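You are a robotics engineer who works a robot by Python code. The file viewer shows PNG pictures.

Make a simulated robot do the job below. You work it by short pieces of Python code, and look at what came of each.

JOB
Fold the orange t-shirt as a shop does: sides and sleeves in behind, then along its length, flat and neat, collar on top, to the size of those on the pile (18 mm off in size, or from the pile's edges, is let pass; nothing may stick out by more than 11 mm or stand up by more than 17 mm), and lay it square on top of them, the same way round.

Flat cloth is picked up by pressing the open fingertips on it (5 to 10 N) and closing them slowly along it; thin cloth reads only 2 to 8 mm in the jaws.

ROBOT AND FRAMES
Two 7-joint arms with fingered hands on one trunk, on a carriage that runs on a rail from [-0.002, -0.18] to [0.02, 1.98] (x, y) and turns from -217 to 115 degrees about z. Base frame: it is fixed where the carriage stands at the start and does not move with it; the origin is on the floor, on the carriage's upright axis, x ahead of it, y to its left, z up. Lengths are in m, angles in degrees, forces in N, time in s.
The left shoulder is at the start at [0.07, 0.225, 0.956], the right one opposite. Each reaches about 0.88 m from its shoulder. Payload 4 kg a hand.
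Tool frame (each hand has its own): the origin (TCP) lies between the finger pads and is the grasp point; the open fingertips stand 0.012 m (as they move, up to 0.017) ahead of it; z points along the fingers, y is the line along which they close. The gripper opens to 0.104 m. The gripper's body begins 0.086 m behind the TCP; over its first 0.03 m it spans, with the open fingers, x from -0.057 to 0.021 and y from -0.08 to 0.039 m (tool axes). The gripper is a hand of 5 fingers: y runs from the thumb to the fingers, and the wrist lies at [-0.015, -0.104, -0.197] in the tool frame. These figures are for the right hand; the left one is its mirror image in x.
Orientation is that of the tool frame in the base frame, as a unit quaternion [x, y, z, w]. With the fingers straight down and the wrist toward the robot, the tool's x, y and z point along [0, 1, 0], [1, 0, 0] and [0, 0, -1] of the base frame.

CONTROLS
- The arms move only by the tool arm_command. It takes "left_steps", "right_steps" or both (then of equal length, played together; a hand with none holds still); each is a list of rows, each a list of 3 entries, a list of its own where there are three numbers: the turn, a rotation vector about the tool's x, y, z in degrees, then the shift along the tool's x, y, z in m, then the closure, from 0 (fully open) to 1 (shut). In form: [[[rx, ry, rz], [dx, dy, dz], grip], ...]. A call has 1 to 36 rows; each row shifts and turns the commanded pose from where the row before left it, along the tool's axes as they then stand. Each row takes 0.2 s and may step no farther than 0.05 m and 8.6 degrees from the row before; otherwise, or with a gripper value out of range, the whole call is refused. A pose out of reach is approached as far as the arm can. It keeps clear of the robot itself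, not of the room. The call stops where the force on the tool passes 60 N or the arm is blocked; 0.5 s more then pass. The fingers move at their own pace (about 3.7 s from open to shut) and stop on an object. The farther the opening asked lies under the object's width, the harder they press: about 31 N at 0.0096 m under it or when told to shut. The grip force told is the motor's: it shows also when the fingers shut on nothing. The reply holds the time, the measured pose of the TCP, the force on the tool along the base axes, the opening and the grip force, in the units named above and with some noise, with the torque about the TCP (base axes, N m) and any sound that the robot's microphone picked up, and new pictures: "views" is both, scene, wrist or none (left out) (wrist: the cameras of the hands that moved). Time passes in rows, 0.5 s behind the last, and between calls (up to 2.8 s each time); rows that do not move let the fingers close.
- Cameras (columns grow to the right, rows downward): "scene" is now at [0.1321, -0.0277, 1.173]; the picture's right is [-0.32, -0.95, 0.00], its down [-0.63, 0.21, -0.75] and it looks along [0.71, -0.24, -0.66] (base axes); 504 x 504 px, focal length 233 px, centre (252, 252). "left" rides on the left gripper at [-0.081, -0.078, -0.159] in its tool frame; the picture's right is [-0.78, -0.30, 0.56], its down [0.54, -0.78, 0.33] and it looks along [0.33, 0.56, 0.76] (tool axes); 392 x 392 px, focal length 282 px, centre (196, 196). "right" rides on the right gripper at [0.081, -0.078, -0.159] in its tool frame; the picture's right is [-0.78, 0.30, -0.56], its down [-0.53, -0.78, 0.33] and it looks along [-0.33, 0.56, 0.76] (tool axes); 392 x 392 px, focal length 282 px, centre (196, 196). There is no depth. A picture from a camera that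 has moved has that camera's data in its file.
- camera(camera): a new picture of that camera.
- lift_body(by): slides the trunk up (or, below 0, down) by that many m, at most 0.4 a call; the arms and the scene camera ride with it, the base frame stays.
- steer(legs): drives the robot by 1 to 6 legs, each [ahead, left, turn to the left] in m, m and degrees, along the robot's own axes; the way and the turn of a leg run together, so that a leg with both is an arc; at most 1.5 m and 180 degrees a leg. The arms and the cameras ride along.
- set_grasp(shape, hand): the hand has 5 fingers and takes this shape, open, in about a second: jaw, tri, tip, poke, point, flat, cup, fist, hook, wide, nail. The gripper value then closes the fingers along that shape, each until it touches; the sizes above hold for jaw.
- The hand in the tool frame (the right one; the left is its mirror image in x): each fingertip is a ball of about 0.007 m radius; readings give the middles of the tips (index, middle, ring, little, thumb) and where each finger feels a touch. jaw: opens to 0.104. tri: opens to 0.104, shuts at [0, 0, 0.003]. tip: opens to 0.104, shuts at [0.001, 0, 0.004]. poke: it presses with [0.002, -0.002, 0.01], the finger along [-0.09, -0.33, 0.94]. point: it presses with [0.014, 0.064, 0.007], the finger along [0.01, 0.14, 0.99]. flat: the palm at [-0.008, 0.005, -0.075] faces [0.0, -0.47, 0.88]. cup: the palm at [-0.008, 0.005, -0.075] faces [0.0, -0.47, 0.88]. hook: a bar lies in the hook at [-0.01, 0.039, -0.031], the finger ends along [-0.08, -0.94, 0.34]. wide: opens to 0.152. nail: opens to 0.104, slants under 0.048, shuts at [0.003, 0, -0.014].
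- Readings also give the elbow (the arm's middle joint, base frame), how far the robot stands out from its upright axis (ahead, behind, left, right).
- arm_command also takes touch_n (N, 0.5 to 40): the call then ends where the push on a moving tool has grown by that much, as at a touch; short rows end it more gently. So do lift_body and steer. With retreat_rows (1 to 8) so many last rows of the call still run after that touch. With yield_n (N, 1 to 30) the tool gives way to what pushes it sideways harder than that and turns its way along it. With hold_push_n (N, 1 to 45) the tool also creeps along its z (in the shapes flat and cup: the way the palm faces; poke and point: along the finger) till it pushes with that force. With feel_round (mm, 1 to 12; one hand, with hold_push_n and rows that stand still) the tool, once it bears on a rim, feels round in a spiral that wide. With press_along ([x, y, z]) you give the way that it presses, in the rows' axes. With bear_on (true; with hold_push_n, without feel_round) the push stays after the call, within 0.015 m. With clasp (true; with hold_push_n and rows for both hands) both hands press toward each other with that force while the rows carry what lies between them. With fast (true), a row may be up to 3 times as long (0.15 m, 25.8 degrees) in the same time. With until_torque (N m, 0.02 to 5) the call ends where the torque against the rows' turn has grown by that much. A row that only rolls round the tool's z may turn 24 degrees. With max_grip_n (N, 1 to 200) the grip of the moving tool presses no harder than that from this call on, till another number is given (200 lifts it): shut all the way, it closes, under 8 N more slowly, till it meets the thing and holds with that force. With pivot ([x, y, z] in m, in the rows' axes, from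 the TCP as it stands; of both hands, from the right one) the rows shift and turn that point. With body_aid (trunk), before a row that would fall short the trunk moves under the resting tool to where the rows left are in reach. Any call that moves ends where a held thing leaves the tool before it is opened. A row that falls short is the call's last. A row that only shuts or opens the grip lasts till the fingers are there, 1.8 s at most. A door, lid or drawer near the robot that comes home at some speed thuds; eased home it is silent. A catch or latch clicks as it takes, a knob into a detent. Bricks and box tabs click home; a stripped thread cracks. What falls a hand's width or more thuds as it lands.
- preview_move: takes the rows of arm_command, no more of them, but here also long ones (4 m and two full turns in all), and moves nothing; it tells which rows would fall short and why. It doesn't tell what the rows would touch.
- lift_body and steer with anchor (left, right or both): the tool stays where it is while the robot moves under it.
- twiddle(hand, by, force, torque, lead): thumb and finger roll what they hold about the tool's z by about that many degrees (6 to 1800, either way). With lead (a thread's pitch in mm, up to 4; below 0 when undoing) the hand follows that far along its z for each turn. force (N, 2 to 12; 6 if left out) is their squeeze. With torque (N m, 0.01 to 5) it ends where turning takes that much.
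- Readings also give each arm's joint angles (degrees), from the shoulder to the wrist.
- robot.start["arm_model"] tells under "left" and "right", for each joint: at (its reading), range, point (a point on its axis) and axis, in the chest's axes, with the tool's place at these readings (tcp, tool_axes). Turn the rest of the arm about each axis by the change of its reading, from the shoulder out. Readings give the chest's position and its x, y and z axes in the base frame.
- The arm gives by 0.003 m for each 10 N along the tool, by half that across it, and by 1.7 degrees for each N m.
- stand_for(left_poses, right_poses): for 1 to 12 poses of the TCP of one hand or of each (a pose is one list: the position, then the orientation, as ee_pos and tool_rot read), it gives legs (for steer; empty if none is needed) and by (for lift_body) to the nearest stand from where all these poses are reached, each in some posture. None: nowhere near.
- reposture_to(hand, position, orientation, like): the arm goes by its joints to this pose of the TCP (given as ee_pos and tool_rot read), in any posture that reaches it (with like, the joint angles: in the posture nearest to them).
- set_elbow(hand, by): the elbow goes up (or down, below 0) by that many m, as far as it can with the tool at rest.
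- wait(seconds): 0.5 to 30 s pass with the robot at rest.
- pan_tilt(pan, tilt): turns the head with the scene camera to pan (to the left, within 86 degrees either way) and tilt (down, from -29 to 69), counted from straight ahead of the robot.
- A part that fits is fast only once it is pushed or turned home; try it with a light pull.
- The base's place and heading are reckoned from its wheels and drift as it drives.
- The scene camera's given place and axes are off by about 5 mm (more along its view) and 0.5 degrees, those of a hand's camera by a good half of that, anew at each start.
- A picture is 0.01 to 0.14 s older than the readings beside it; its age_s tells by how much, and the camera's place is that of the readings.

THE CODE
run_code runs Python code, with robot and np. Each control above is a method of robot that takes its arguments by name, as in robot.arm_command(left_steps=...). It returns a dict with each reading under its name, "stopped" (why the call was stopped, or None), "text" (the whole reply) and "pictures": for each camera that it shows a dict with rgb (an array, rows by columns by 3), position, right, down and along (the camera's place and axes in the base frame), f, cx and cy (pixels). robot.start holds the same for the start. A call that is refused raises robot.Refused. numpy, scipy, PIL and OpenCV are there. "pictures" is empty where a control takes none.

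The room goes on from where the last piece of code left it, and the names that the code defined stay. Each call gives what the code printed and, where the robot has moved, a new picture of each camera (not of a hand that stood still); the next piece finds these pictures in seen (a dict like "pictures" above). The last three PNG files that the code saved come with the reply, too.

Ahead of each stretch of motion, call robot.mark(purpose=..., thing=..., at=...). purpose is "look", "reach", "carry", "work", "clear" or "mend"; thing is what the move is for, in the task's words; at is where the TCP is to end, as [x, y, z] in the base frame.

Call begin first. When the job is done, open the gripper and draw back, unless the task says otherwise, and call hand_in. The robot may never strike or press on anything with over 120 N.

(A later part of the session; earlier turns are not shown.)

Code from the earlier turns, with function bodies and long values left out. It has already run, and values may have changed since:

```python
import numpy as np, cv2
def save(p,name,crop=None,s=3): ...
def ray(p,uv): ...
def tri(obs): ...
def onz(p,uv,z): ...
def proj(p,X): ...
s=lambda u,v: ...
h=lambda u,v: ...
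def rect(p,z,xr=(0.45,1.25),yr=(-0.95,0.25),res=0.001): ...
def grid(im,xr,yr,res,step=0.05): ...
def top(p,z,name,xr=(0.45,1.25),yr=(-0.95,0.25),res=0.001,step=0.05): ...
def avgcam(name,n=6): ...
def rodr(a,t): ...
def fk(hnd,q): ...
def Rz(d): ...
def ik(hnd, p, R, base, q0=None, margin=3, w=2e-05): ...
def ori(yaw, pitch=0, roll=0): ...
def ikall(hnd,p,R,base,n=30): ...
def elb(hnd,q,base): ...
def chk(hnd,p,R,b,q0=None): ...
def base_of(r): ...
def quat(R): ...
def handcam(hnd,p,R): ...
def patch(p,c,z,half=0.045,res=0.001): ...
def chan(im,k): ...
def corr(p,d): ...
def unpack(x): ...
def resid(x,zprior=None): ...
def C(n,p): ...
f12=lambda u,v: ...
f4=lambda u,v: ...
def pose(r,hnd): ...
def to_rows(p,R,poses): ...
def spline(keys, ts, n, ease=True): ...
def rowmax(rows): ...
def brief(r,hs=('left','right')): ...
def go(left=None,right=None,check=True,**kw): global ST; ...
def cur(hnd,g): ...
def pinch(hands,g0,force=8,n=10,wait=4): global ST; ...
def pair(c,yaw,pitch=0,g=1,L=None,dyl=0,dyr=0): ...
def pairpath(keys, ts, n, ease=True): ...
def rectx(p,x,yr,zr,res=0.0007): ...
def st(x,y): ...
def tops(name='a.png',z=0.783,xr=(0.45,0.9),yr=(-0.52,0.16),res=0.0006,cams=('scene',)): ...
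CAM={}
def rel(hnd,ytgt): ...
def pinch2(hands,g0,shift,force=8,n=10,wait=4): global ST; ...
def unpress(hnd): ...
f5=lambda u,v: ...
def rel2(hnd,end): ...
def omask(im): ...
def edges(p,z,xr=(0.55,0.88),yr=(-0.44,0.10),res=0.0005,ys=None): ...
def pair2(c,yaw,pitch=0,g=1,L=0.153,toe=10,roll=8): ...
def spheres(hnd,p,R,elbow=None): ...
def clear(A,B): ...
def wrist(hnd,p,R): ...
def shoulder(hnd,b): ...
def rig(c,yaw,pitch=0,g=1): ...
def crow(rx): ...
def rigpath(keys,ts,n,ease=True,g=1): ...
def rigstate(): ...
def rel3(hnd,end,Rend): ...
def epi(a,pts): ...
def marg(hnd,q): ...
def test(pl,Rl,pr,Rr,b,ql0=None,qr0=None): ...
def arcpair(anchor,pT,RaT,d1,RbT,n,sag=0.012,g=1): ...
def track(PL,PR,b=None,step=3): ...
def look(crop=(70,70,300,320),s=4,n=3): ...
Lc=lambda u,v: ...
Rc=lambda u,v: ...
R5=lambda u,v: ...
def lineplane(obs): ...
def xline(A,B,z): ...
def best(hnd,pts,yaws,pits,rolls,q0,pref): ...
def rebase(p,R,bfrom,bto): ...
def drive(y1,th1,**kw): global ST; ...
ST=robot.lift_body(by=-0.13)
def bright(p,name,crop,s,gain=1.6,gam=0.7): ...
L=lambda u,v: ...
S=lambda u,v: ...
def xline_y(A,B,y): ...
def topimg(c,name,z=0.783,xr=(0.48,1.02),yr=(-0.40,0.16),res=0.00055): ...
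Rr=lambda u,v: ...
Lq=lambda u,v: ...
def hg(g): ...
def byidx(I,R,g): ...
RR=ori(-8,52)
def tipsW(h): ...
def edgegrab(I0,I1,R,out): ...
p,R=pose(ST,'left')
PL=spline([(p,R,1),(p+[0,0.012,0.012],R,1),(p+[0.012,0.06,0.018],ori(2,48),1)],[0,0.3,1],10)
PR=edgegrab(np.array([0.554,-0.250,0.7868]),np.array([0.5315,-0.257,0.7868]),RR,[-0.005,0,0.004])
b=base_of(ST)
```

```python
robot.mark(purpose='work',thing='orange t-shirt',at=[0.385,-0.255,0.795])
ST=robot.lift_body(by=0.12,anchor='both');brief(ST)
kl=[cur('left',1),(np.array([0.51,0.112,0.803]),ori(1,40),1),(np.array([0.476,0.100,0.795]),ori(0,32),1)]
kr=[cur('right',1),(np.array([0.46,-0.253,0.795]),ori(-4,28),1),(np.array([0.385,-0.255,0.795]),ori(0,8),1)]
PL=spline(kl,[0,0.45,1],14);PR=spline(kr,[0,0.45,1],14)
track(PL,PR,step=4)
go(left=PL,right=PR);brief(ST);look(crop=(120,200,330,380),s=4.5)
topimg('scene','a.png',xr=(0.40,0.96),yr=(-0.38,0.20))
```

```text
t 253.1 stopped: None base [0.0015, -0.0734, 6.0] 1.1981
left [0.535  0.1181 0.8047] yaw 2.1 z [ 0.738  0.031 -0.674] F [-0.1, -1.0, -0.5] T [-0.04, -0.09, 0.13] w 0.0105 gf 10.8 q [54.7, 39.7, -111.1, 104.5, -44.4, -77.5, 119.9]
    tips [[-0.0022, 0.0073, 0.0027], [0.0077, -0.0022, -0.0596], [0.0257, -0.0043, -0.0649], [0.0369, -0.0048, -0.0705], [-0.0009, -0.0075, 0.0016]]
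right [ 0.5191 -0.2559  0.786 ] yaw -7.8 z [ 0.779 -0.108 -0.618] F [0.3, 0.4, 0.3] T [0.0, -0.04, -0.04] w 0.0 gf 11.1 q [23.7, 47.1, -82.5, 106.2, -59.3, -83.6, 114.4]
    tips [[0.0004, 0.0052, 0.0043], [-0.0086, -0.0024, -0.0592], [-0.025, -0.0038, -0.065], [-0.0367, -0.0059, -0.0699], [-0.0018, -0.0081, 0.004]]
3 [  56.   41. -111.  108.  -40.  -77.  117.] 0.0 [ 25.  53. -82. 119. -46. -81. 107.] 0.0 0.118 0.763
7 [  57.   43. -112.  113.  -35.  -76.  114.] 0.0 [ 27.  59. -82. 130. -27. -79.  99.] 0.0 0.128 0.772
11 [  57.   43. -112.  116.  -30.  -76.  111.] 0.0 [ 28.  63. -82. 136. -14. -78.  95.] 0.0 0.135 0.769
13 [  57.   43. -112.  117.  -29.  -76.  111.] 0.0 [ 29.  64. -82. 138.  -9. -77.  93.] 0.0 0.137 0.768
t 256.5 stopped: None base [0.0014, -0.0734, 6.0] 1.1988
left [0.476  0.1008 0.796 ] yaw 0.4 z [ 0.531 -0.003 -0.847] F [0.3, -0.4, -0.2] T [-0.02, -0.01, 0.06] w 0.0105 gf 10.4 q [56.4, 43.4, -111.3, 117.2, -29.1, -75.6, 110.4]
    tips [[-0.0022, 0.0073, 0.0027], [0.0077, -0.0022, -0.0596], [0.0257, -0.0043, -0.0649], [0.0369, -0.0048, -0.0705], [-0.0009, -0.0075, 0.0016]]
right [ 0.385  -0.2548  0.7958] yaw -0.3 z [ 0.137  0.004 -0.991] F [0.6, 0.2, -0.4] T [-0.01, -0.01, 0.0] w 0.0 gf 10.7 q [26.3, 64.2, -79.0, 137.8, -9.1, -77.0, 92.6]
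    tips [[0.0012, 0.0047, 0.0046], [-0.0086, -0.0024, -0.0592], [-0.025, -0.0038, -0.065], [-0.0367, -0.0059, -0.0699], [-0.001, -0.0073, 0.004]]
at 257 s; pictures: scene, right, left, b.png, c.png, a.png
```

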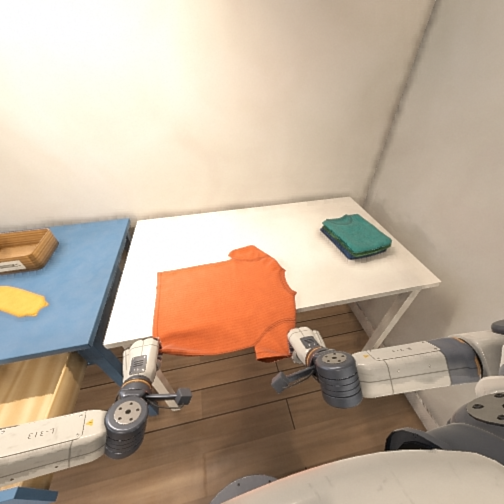

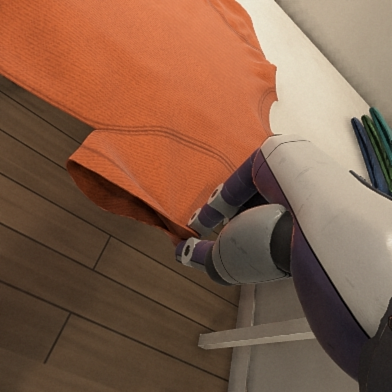

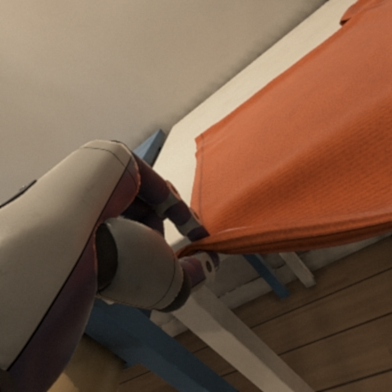

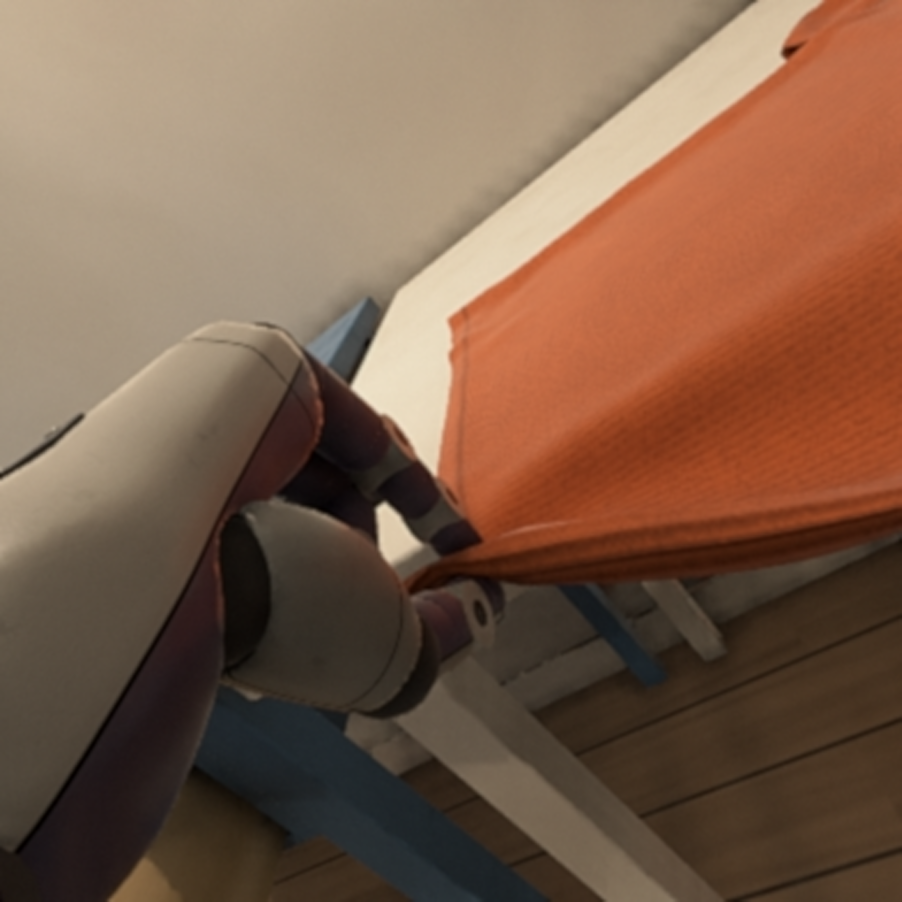

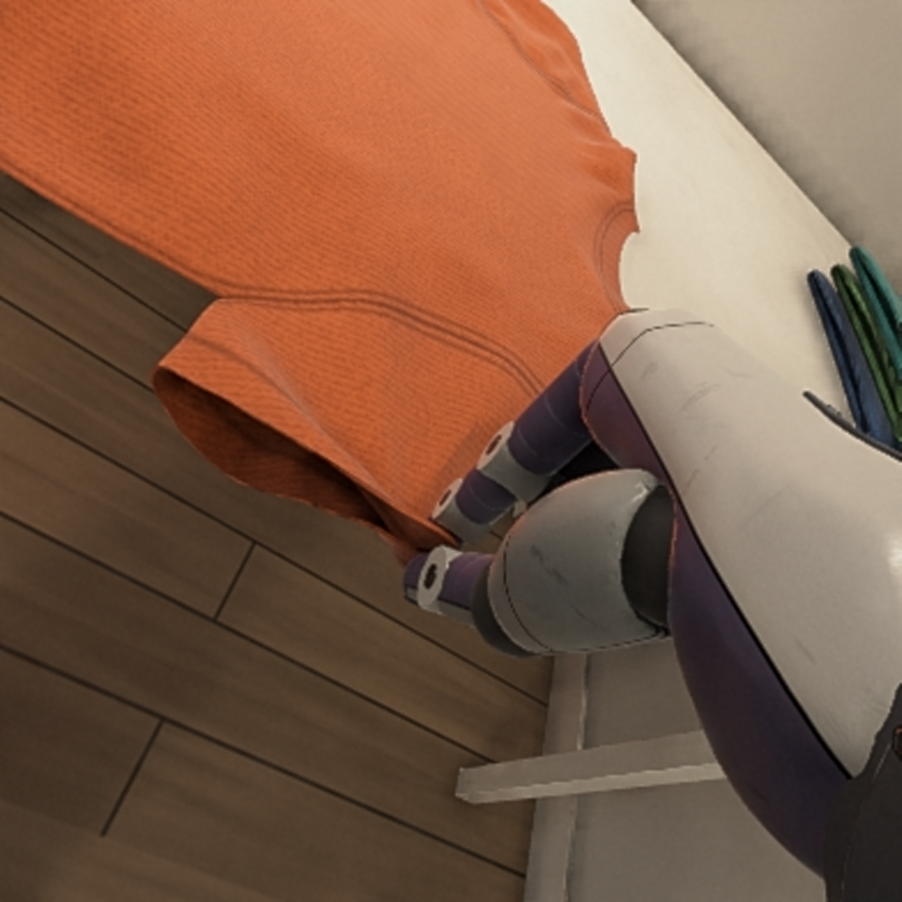

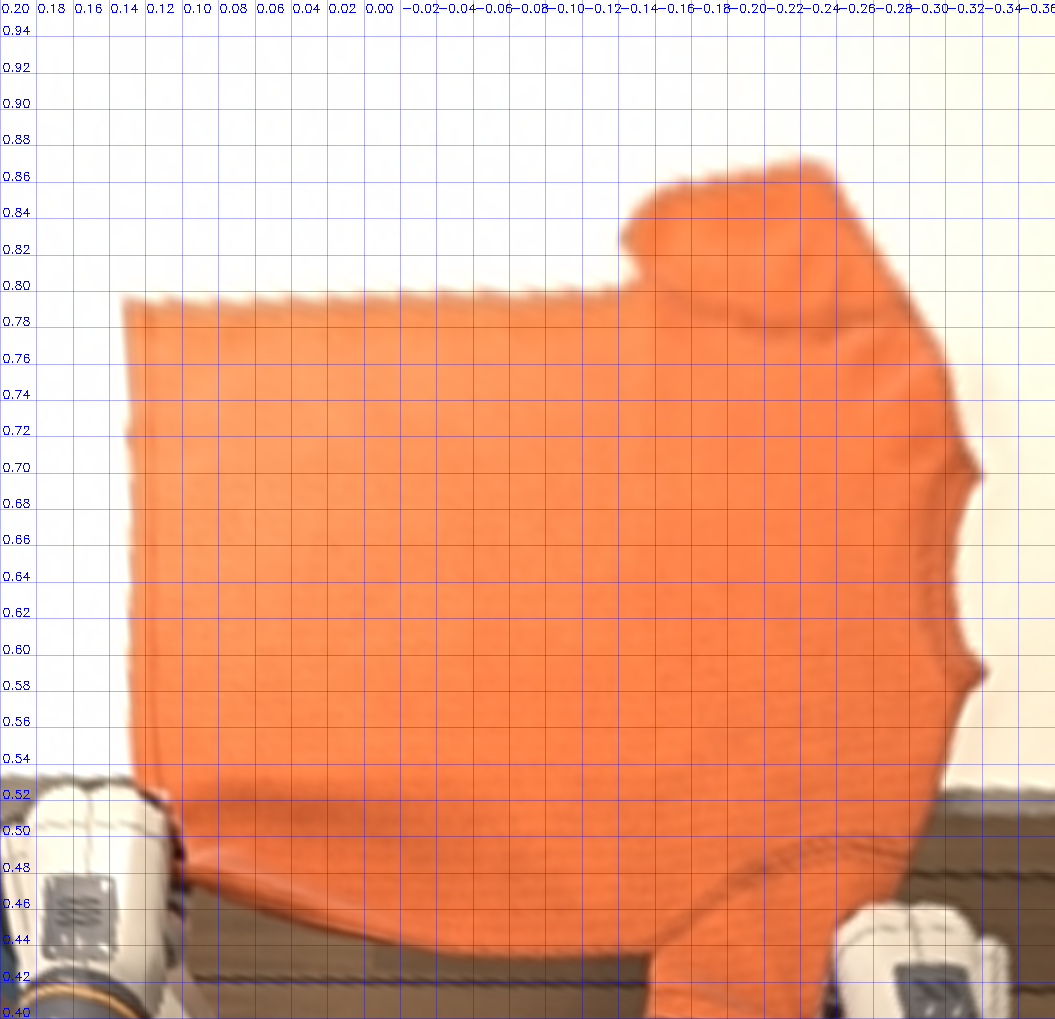

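```python
for c in ['scene','left','right']: CAM[c]=C(c,avgcam(c,8))
Lq=lambda u,v:(CAM['left'],(u/2.3,v/2.3));Rq=lambda u,v:(CAM['right'],(u/2.3,v/2.3))
def sc_from_top(px,py,xr=(0.40,0.96),yr=(-0.38,0.20),res=0.00055,z=0.783): return (CAM['scene'],proj(CAM['scene'],(xr[1]-py*res,yr[1]-px*res,z)))
print('far hem corner',tri([Lq(448,318),sc_from_top(122,297)]))
print('far collar tip',tri([Rq(638,231),sc_from_top(985,476)]))
print('near armpit',tri([Rq(218,297),sc_from_top(650,952)]))
print('far armpit',tri([Lq(787,60),sc_from_top(640,280)]))
save(CAM['scene'],'a.png',crop=(145,235,305,365),s=6.5)
bright(CAM['left'],'b.png',(170,0,392,222),4.5,1.3,0.9);bright(CAM['right'],'c.png',(150,0,310,160),6,1.1,1)
```

```text
far hem corner (array([0.78635066, 0.13059066, 0.79278098]), [np.float64(0.0010117095438510605), np.float64(0.0010117095438511895)])
far collar tip (array([ 0.7012177 , -0.34214088,  0.77989522]), [np.float64(0.00088921386772746), np.float64(0.0008892138677274871)])
near armpit (array([ 0.4425539 , -0.15908592,  0.77037048]), [np.float64(0.00016826394960267846), np.float64(0.00016826394960267867)])
far armpit (array([ 0.81328113, -0.14344689,  0.78208766]), [np.float64(0.009951486688057136), np.float64(0.00995148668805713)])
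at 257 s; pictures: a.png, b.png, c.png
```

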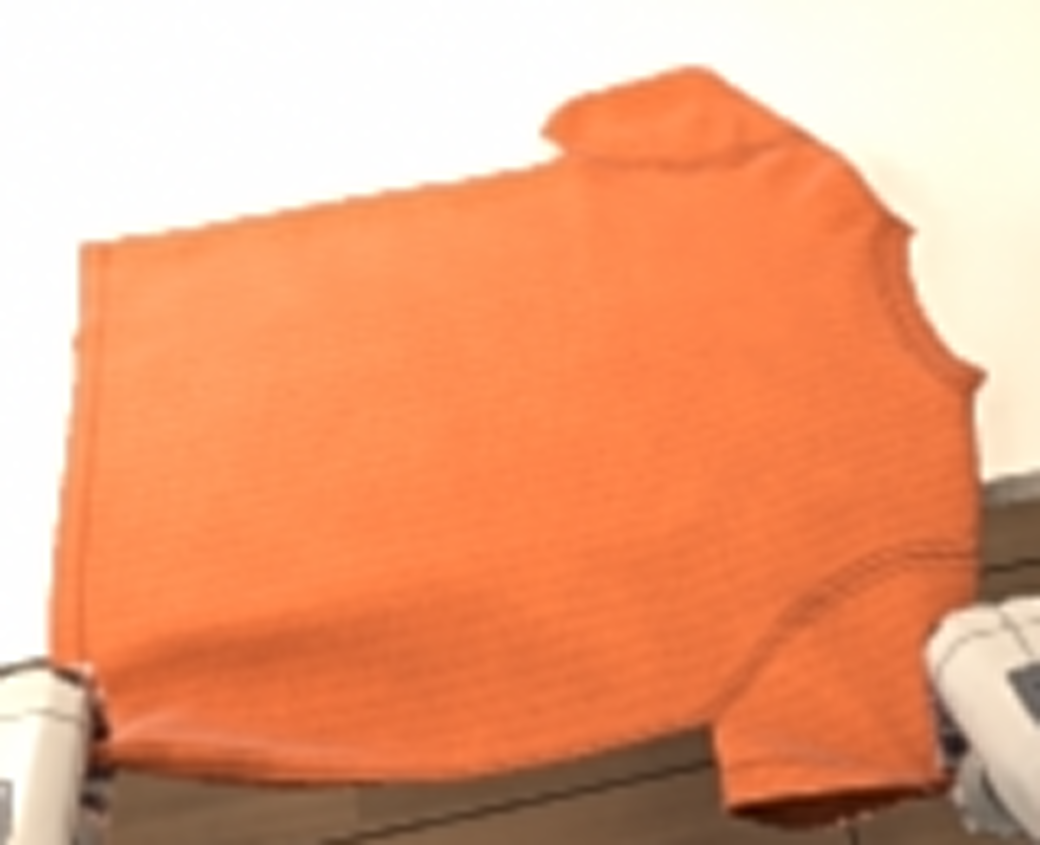

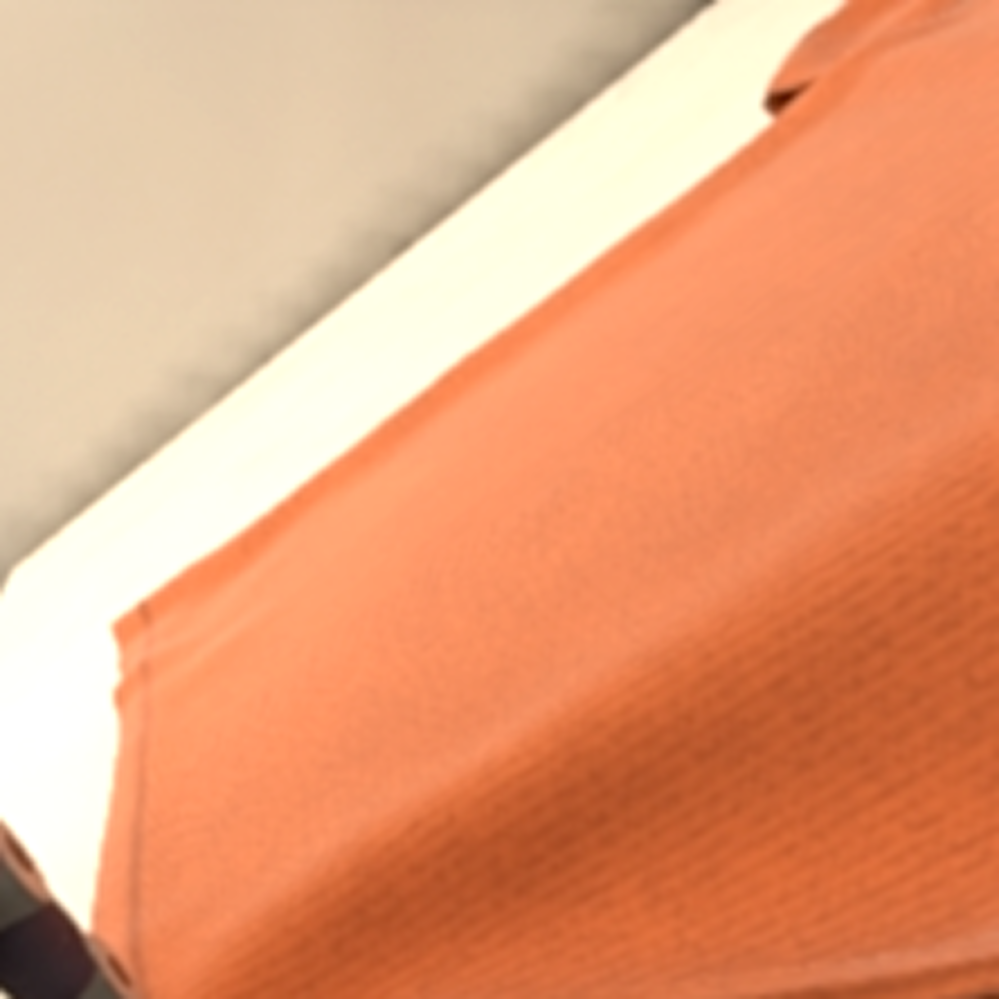

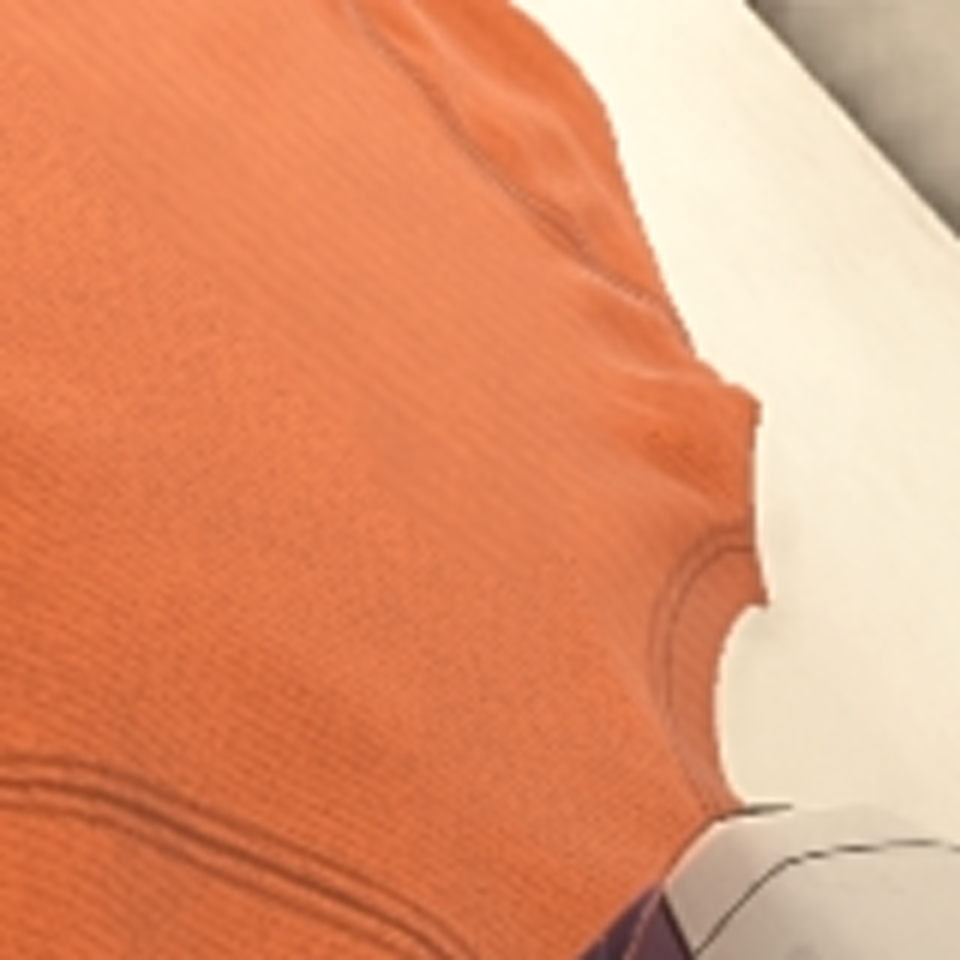

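```python
def keys(h,lst,g=1): return [cur(h,g)]+[(np.array(p,float),ori(*o),g) for p,o in lst]
kl=keys('left',[((0.492,0.100,0.822),(0,22)),((0.527,0.100,0.838),(0,5)),((0.562,0.100,0.826),(0,-12)),((0.583,0.100,0.804),(0,-20))])
kr=keys('right',[((0.432,-0.255,0.888),(0,-8)),((0.533,-0.255,0.93),(0,-12)),((0.635,-0.255,0.885),(0,-16)),((0.686,-0.254,0.808),(0,-18))])
ts=np.linspace(0,1,5);PL=spline(kl,ts,24);PR=spline(kr,ts,24)
print([round(np.linalg.norm(a[0]-b_[0]),3) for a,b_ in zip(PL,PR)][::2])
track(PL,PR,step=3)
print(robot.preview_move(left_steps=to_rows(*pose(ST,'left'),PL),right_steps=to_rows(*pose(ST,'right'),PR))['text'][:400])
```

```text
[np.float64(0.367), np.float64(0.366), np.float64(0.366), np.float64(0.366), np.float64(0.366), np.float64(0.366), np.float64(0.367), np.float64(0.367), np.float64(0.367), np.float64(0.368), np.float64(0.368), np.float64(0.369)]
2 [  59.   44. -110.  119.  -23.  -74.  108.] 0.0 [ 34.  66. -75. 141.   8. -79.  86.] 0.0013 0.145 0.781
5 [  63.   44. -109.  120.  -13.  -72.  104.] 0.0 [ 44.  65. -68. 139.  32. -83.  78.] 0.0 0.157 0.795
8 [  69.   44. -106.  119.    5.  -68.   97.] 0.0 [ 52.  62. -63. 131.  47. -86.  70.] 0.0 0.163 0.811
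11 [  75.   41. -104.  112.   26.  -64.   87.] 0.0 [ 58.  55. -61. 116.  53. -87.  60.] 0.0 0.164 0.824
14 [  78.   37. -102.  101.   45.  -61.   74.] 0.0 [ 61.  47. -62.  98.  54. -83.  51.] 0.0 0.158 0.824
17 [  78.   32. -101.   90.   58.  -61.   63.] 0.0 [ 62.  41. -64.  83.  54. -79.  43.] 0.0 0.152 0.819
20 [  78.   29. -100.   83.   63.  -61.   57.] 0.0 [ 61.  36. -65.  72.  54. -74.  39.] 0.0 0.15 0.811
23 [  77.   27. -100.   78.   67.  -62.   53.] 0.0 [ 60.  32. -65.  64.  54. -70.  36.] 0.0 0.148 0.803
every row is in reach
left fingertips at the last pose, as now bent (base frame): [[0.589, 0.097, 0.8], [0.601, 0.107, 0.86], [0.601, 0.124, 0.866], [0.602, 0.136, 0.871], [0.575, 0.098, 0.806]]
right fingertips at the last pose, as now bent (base frame): [[0.69, -0.253, 0.801], [0.703, -0.263, 0.864], [0.703, -0.279, 0.871], [0.702, -0.291, 0.876], [0.678, -0.255, 0.806]]
at 257 s; pictures: scene
```

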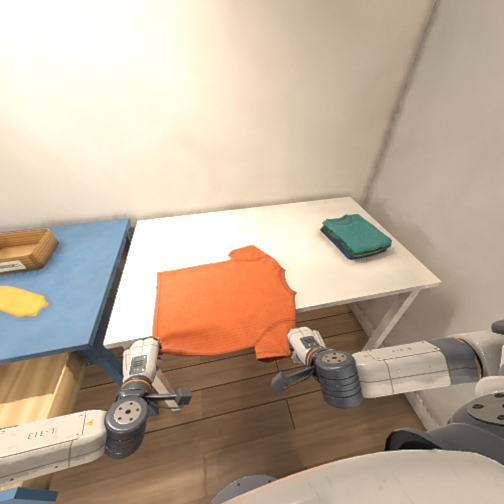

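```python
robot.mark(purpose='work',thing='orange t-shirt, near side and sleeve',at=[0.686,-0.254,0.808])
go(left=PL,right=PR);brief(ST);look(crop=(120,200,330,380),s=4.5,n=4)
topimg('scene','a.png',xr=(0.46,0.92),yr=(-0.38,0.20))
```

```text
t 262.1 stopped: None base [0.0015, -0.0734, 6.0] 1.1994
left [0.5826 0.0989 0.8041] yaw -0.3 z [-0.341  0.005 -0.94 ] F [0.0, -0.1, -0.3] T [0.03, -0.02, 0.0] w 0.0105 gf 11.2 q [78.9, 26.4, -103.2, 78.0, 69.0, -59.6, 53.6]
    tips [[-0.0022, 0.0073, 0.0027], [0.0077, -0.0022, -0.0596], [0.0257, -0.0043, -0.0649], [0.0369, -0.0048, -0.0705], [-0.0009, -0.0075, 0.0016]]
right [ 0.6858 -0.2541  0.8077] yaw -0.2 z [-0.309 -0.004 -0.951] F [0.2, -0.3, -0.4] T [0.04, 0.04, 0.02] w 0.0 gf 11.3 q [60.2, 32.2, -65.0, 63.9, 53.1, -70.4, 35.6]
    tips [[0.0012, 0.0047, 0.0046], [-0.0086, -0.0024, -0.0592], [-0.025, -0.0038, -0.065], [-0.0367, -0.0059, -0.0699], [-0.001, -0.0073, 0.004]]
at 262 s; pictures: scene, right, left, b.png, c.png, a.png
```

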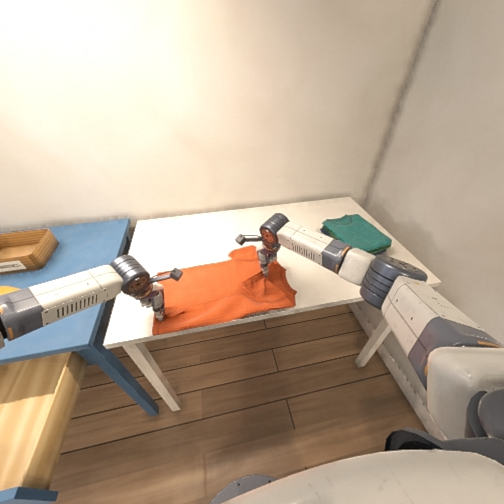

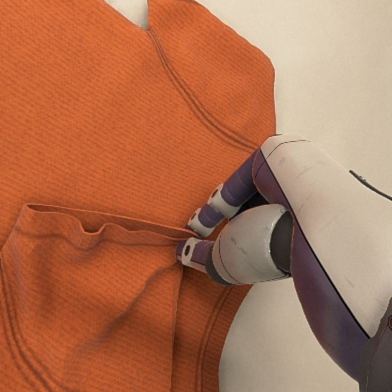

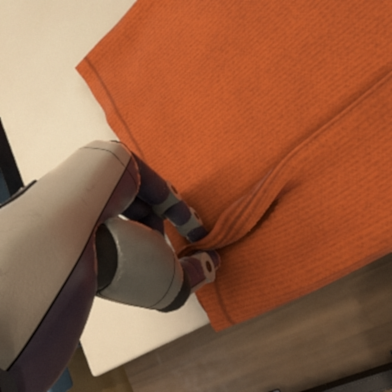

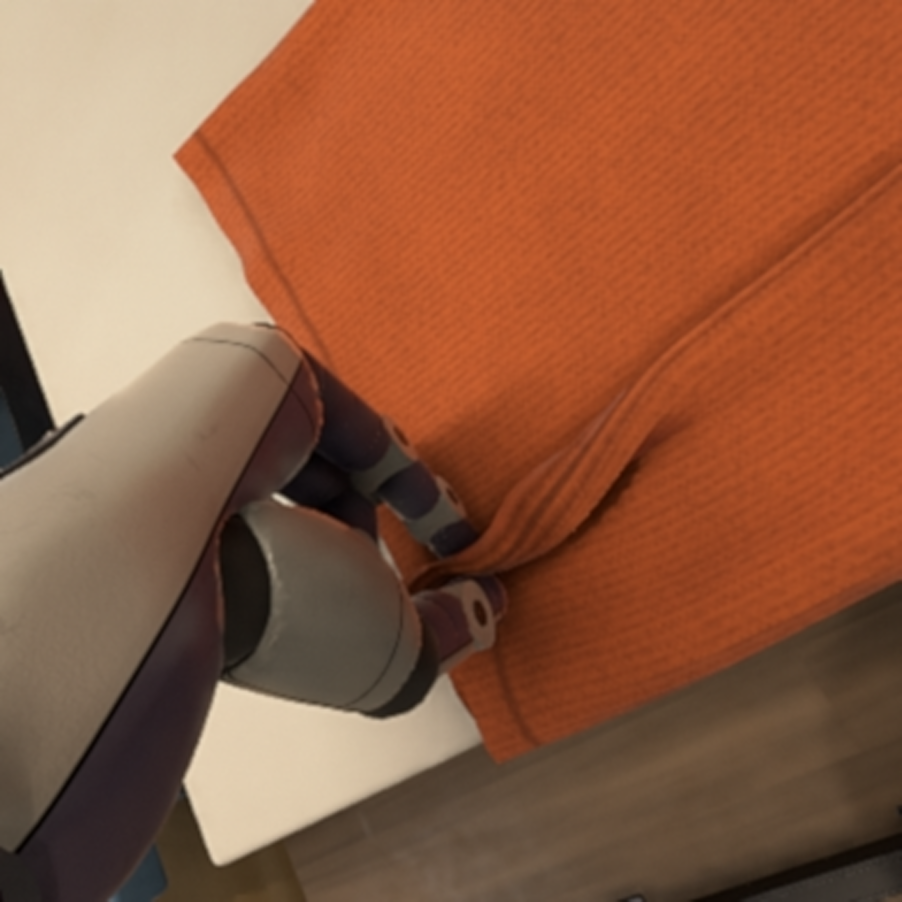

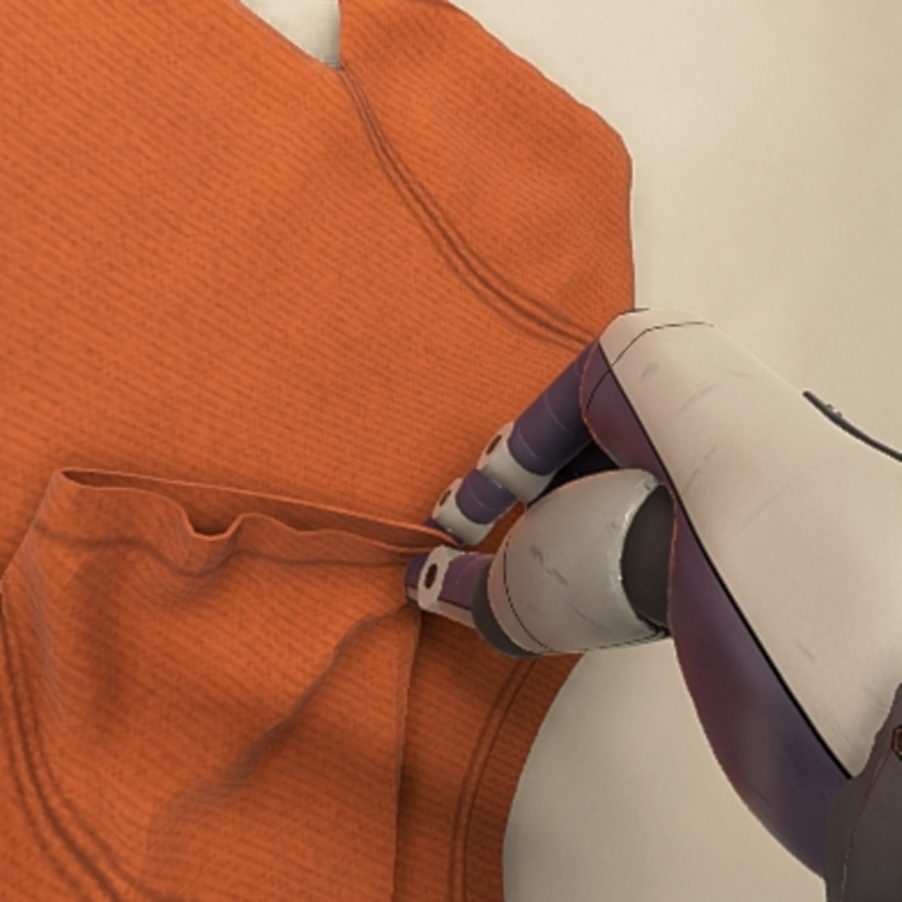

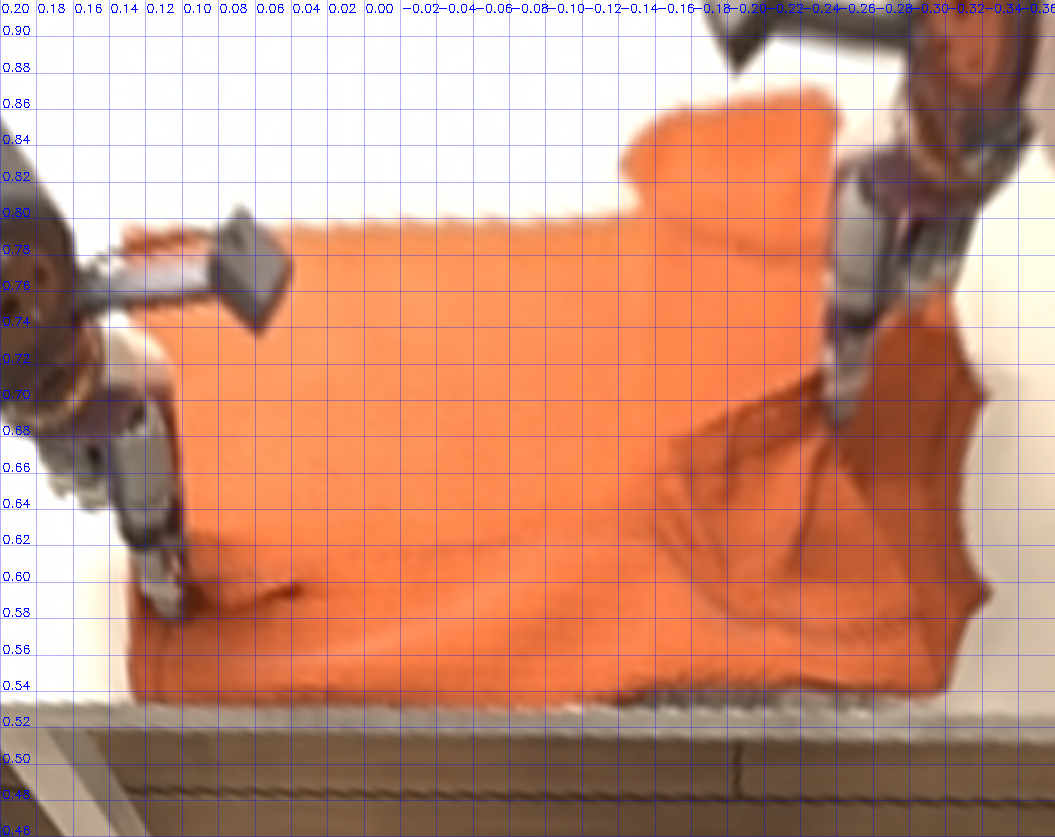

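```python
topimg('left','a.png',z=0.787,xr=(0.50,0.86),yr=(-0.16,0.18),res=0.00036)
topimg('right','b.png',z=0.785,xr=(0.54,0.90),yr=(-0.40,-0.06),res=0.00036)
bright(CAM['scene'],'c.png',(145,270,305,345),6.5,1,1.5)
```

```text
at 262 s; pictures: a.png, b.png, c.png
```

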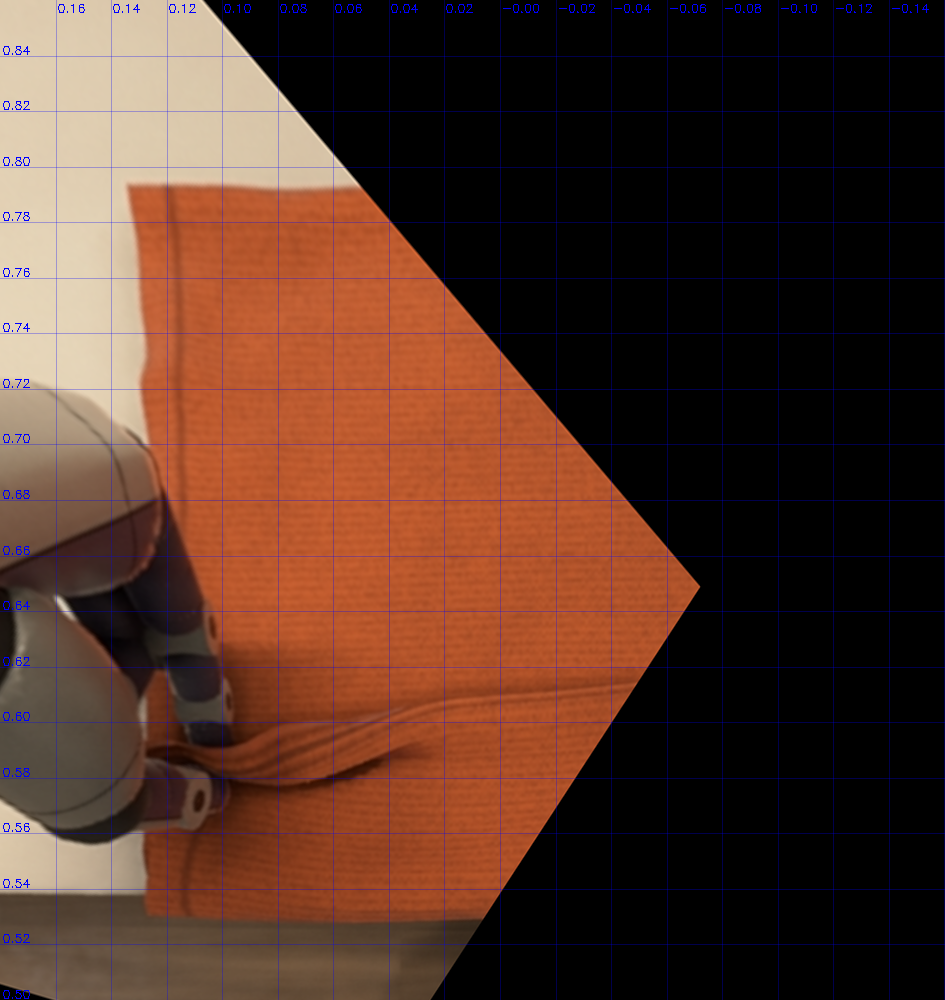

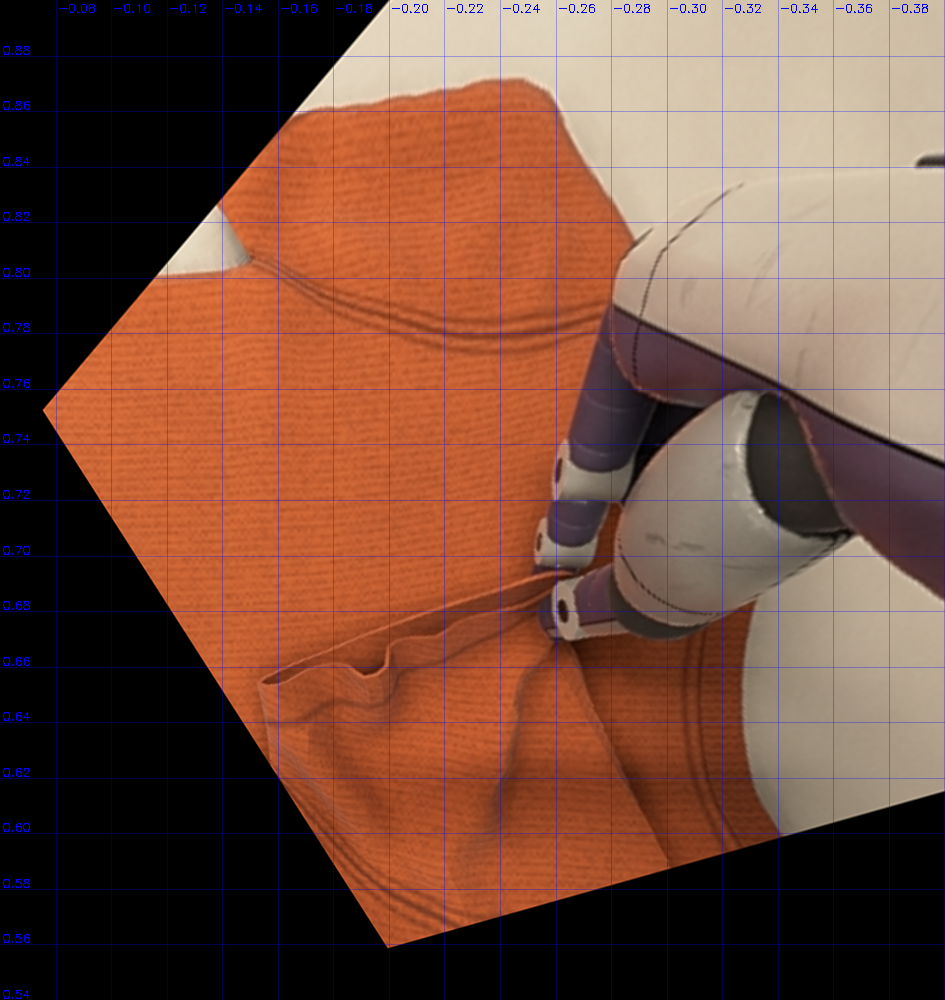

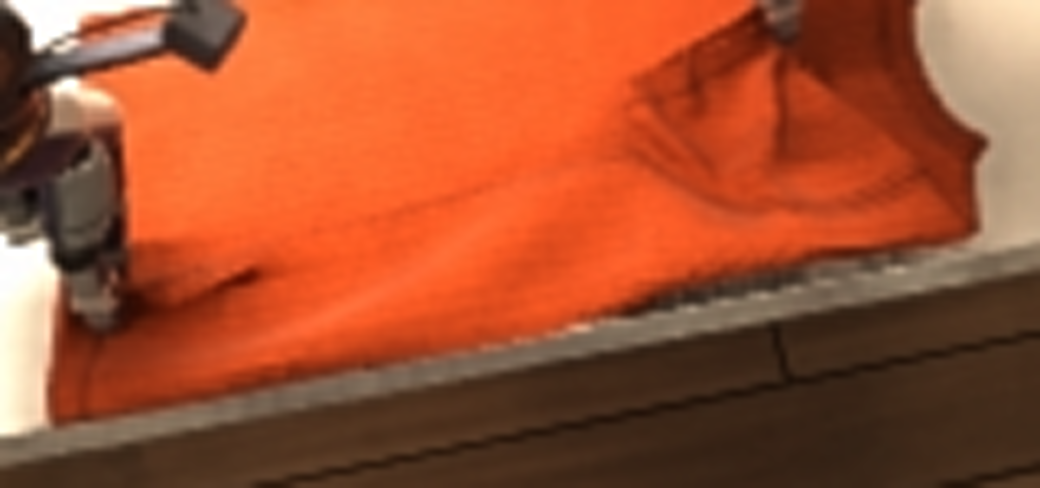

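```python
robot.mark(purpose='work',thing='orange t-shirt, near side and sleeve',at=[0.708,-0.252,0.803])
PL=spline(keys('left',[((0.590,0.100,0.801),(0,-22))]),[0,1],5);PR=spline(keys('right',[((0.708,-0.252,0.803),(0,-18))]),[0,1],5)
def release(P,dx,dz,n=7,g1=0.6):
    p,R,_=P[-1]
    return [(p+np.array([dx,0,dz])*w,R,1-(1-g1)*w) for w in np.linspace(0,1,n+1)[1:]]
PL+=release(PL,0.012,0.010);PR+=release(PR,0.010,0.008)
go(left=PL,right=PR)
robot.mark(purpose='clear',thing='orange t-shirt',at=[0.77,-0.24,0.885])
PL=spline(keys('left',[((0.612,0.10,0.85),(0,-15)),((0.69,0.085,0.885),(0,3))],0.6),[0,0.4,1],10)
PR=spline(keys('right',[((0.725,-0.252,0.85),(0,-10)),((0.77,-0.24,0.885),(0,5))],0.6),[0,0.4,1],10)
go(left=PL,right=PR);brief(ST);look(crop=(120,200,330,380),s=4.5,n=4)
topimg('scene','a.png',xr=(0.46,0.92),yr=(-0.38,0.20))
```

```text
t 267.6 stopped: None base [0.0014, -0.0734, 6.0] 1.1979
left [0.69   0.0851 0.8851] yaw -0.2 z [ 0.048 -0.    -0.999] F [0.0, -0.2, 0.0] T [0.02, 0.0, 0.02] w 0.0402 gf 0.1 q [84.1, 23.6, -101.8, 75.0, 52.0, -51.0, 63.2]
    tips [[-0.0001, 0.0271, 0.0038], [0.0095, -0.0042, -0.0469], [0.0249, -0.0072, -0.0549], [0.0373, -0.008, -0.0616], [-0.0003, -0.029, 0.0038]]
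right [ 0.7699 -0.2403  0.8854] yaw -0.1 z [ 0.081 -0.001 -0.997] F [0.1, -0.1, -0.4] T [0.02, -0.02, 0.02] w 0.0423 gf 0.0 q [64.3, 32.5, -65.1, 67.2, 38.9, -58.2, 43.6]
    tips [[0.0003, 0.0276, 0.0037], [-0.0085, -0.0032, -0.0476], [-0.0242, -0.0071, -0.0547], [-0.0354, -0.009, -0.0621], [0.0004, -0.0282, 0.0031]]
at 268 s; pictures: scene, right, left, b.png, c.png, a.png
```

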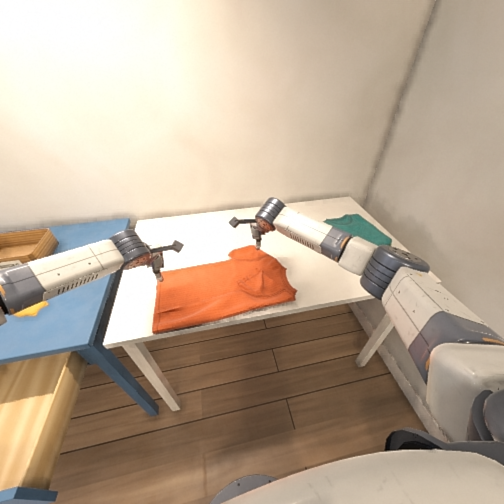

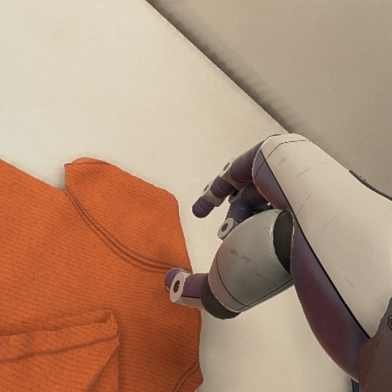

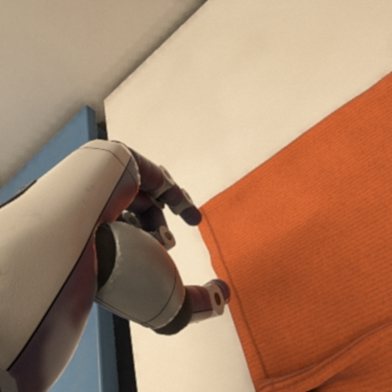

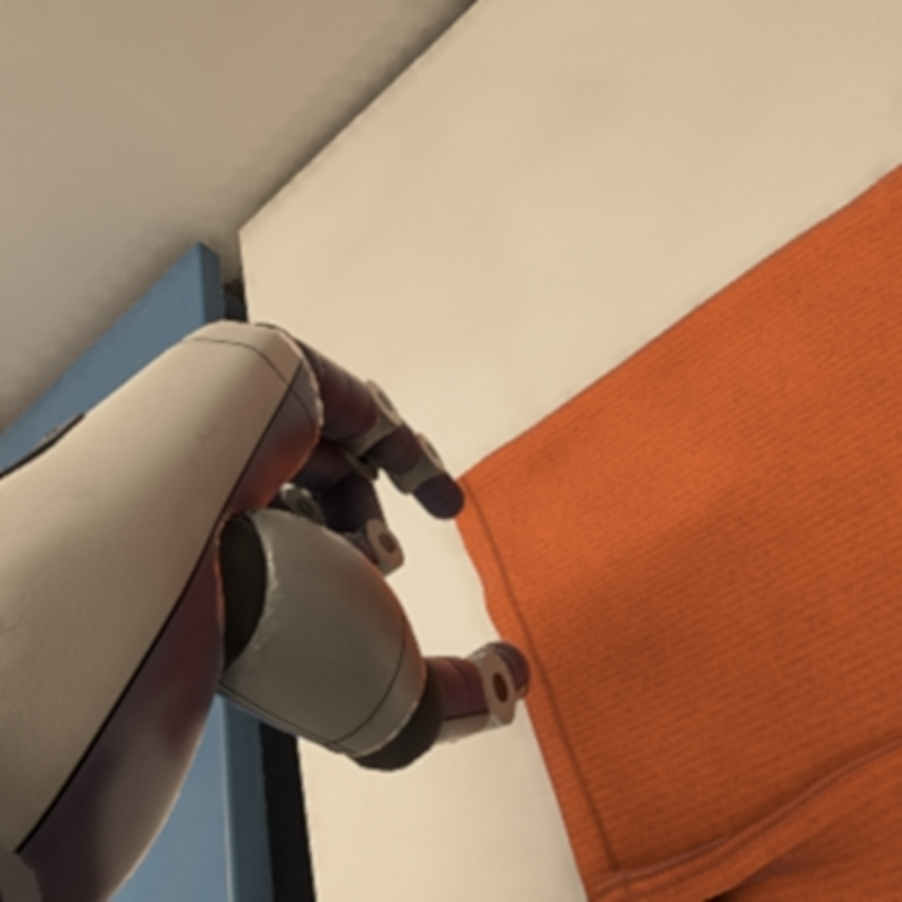

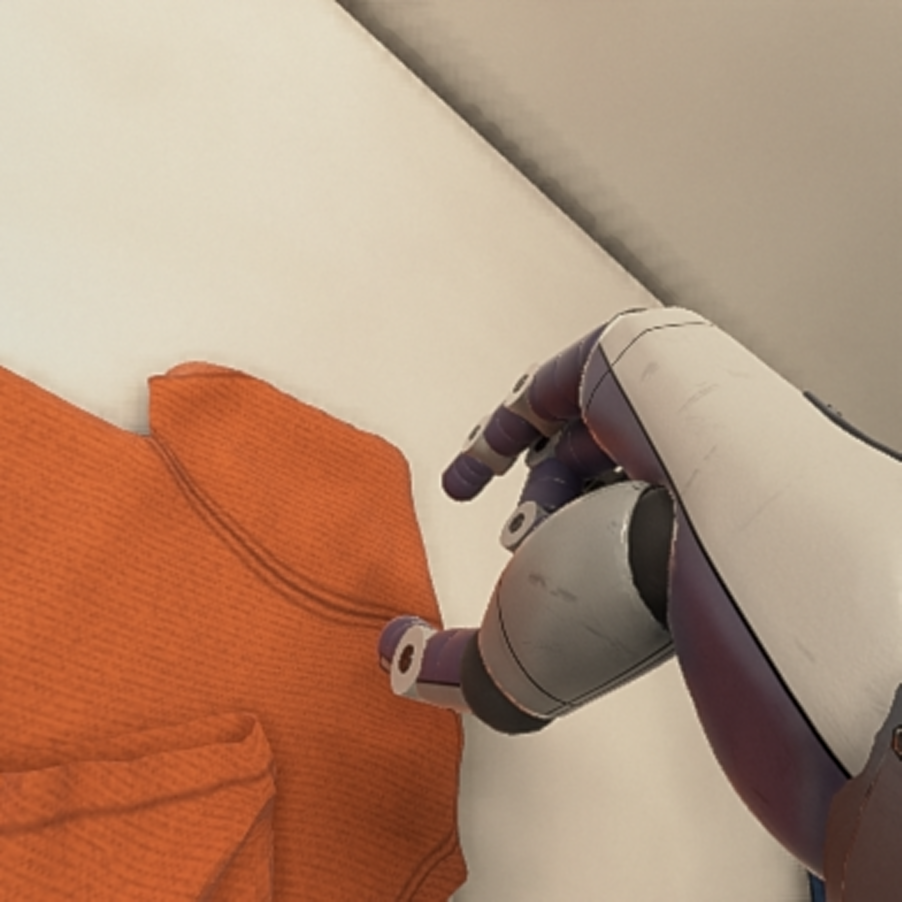

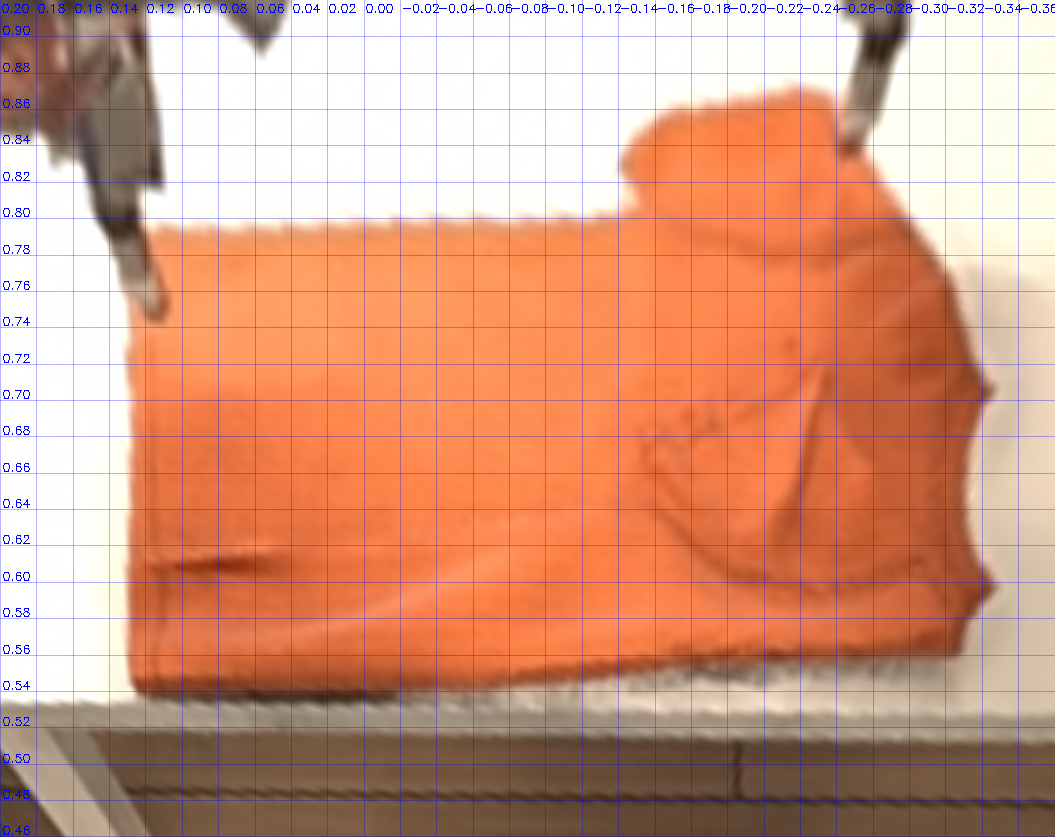

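```python
for c in ['scene','left','right']: CAM[c]=C(c,avgcam(c,8))
topimg('left','a.png',z=0.785,xr=(0.58,0.86),yr=(-0.10,0.18),res=0.00028)
topimg('right','b.png',z=0.785,xr=(0.64,0.92),yr=(-0.36,-0.08),res=0.00028)
Lq=lambda u,v:(CAM['left'],(u/2.3,v/2.3));Rq=lambda u,v:(CAM['right'],(u/2.3,v/2.3))
T=lambda px,py:sc_from_top(px,py,(0.46,0.92),(-0.38,0.20))
print('low corner',tri([Rq(149,378),T(620,163)]),'armpit',tri([Rq(149,434),T(640,207)]))
print('outer',tri([Rq(385,440),T(810,88)]))
bright(CAM['right'],'c.png',(40,140,220,290),5.5,1.2,1)
```

```text
low corner (array([ 0.82557842, -0.13902112,  0.78831709]), [np.float64(0.0017126460714906565), np.float64(0.0017126460714907848)]) armpit (array([ 0.80752889, -0.15085108,  0.78222496]), [np.float64(0.001313372865310263), np.float64(0.0013133728653103504)])
outer (array([ 0.87442202, -0.24449887,  0.77950518]), [np.float64(0.0018854858171672888), np.float64(0.0018854858171673374)])
at 268 s; pictures: a.png, b.png, c.png
```

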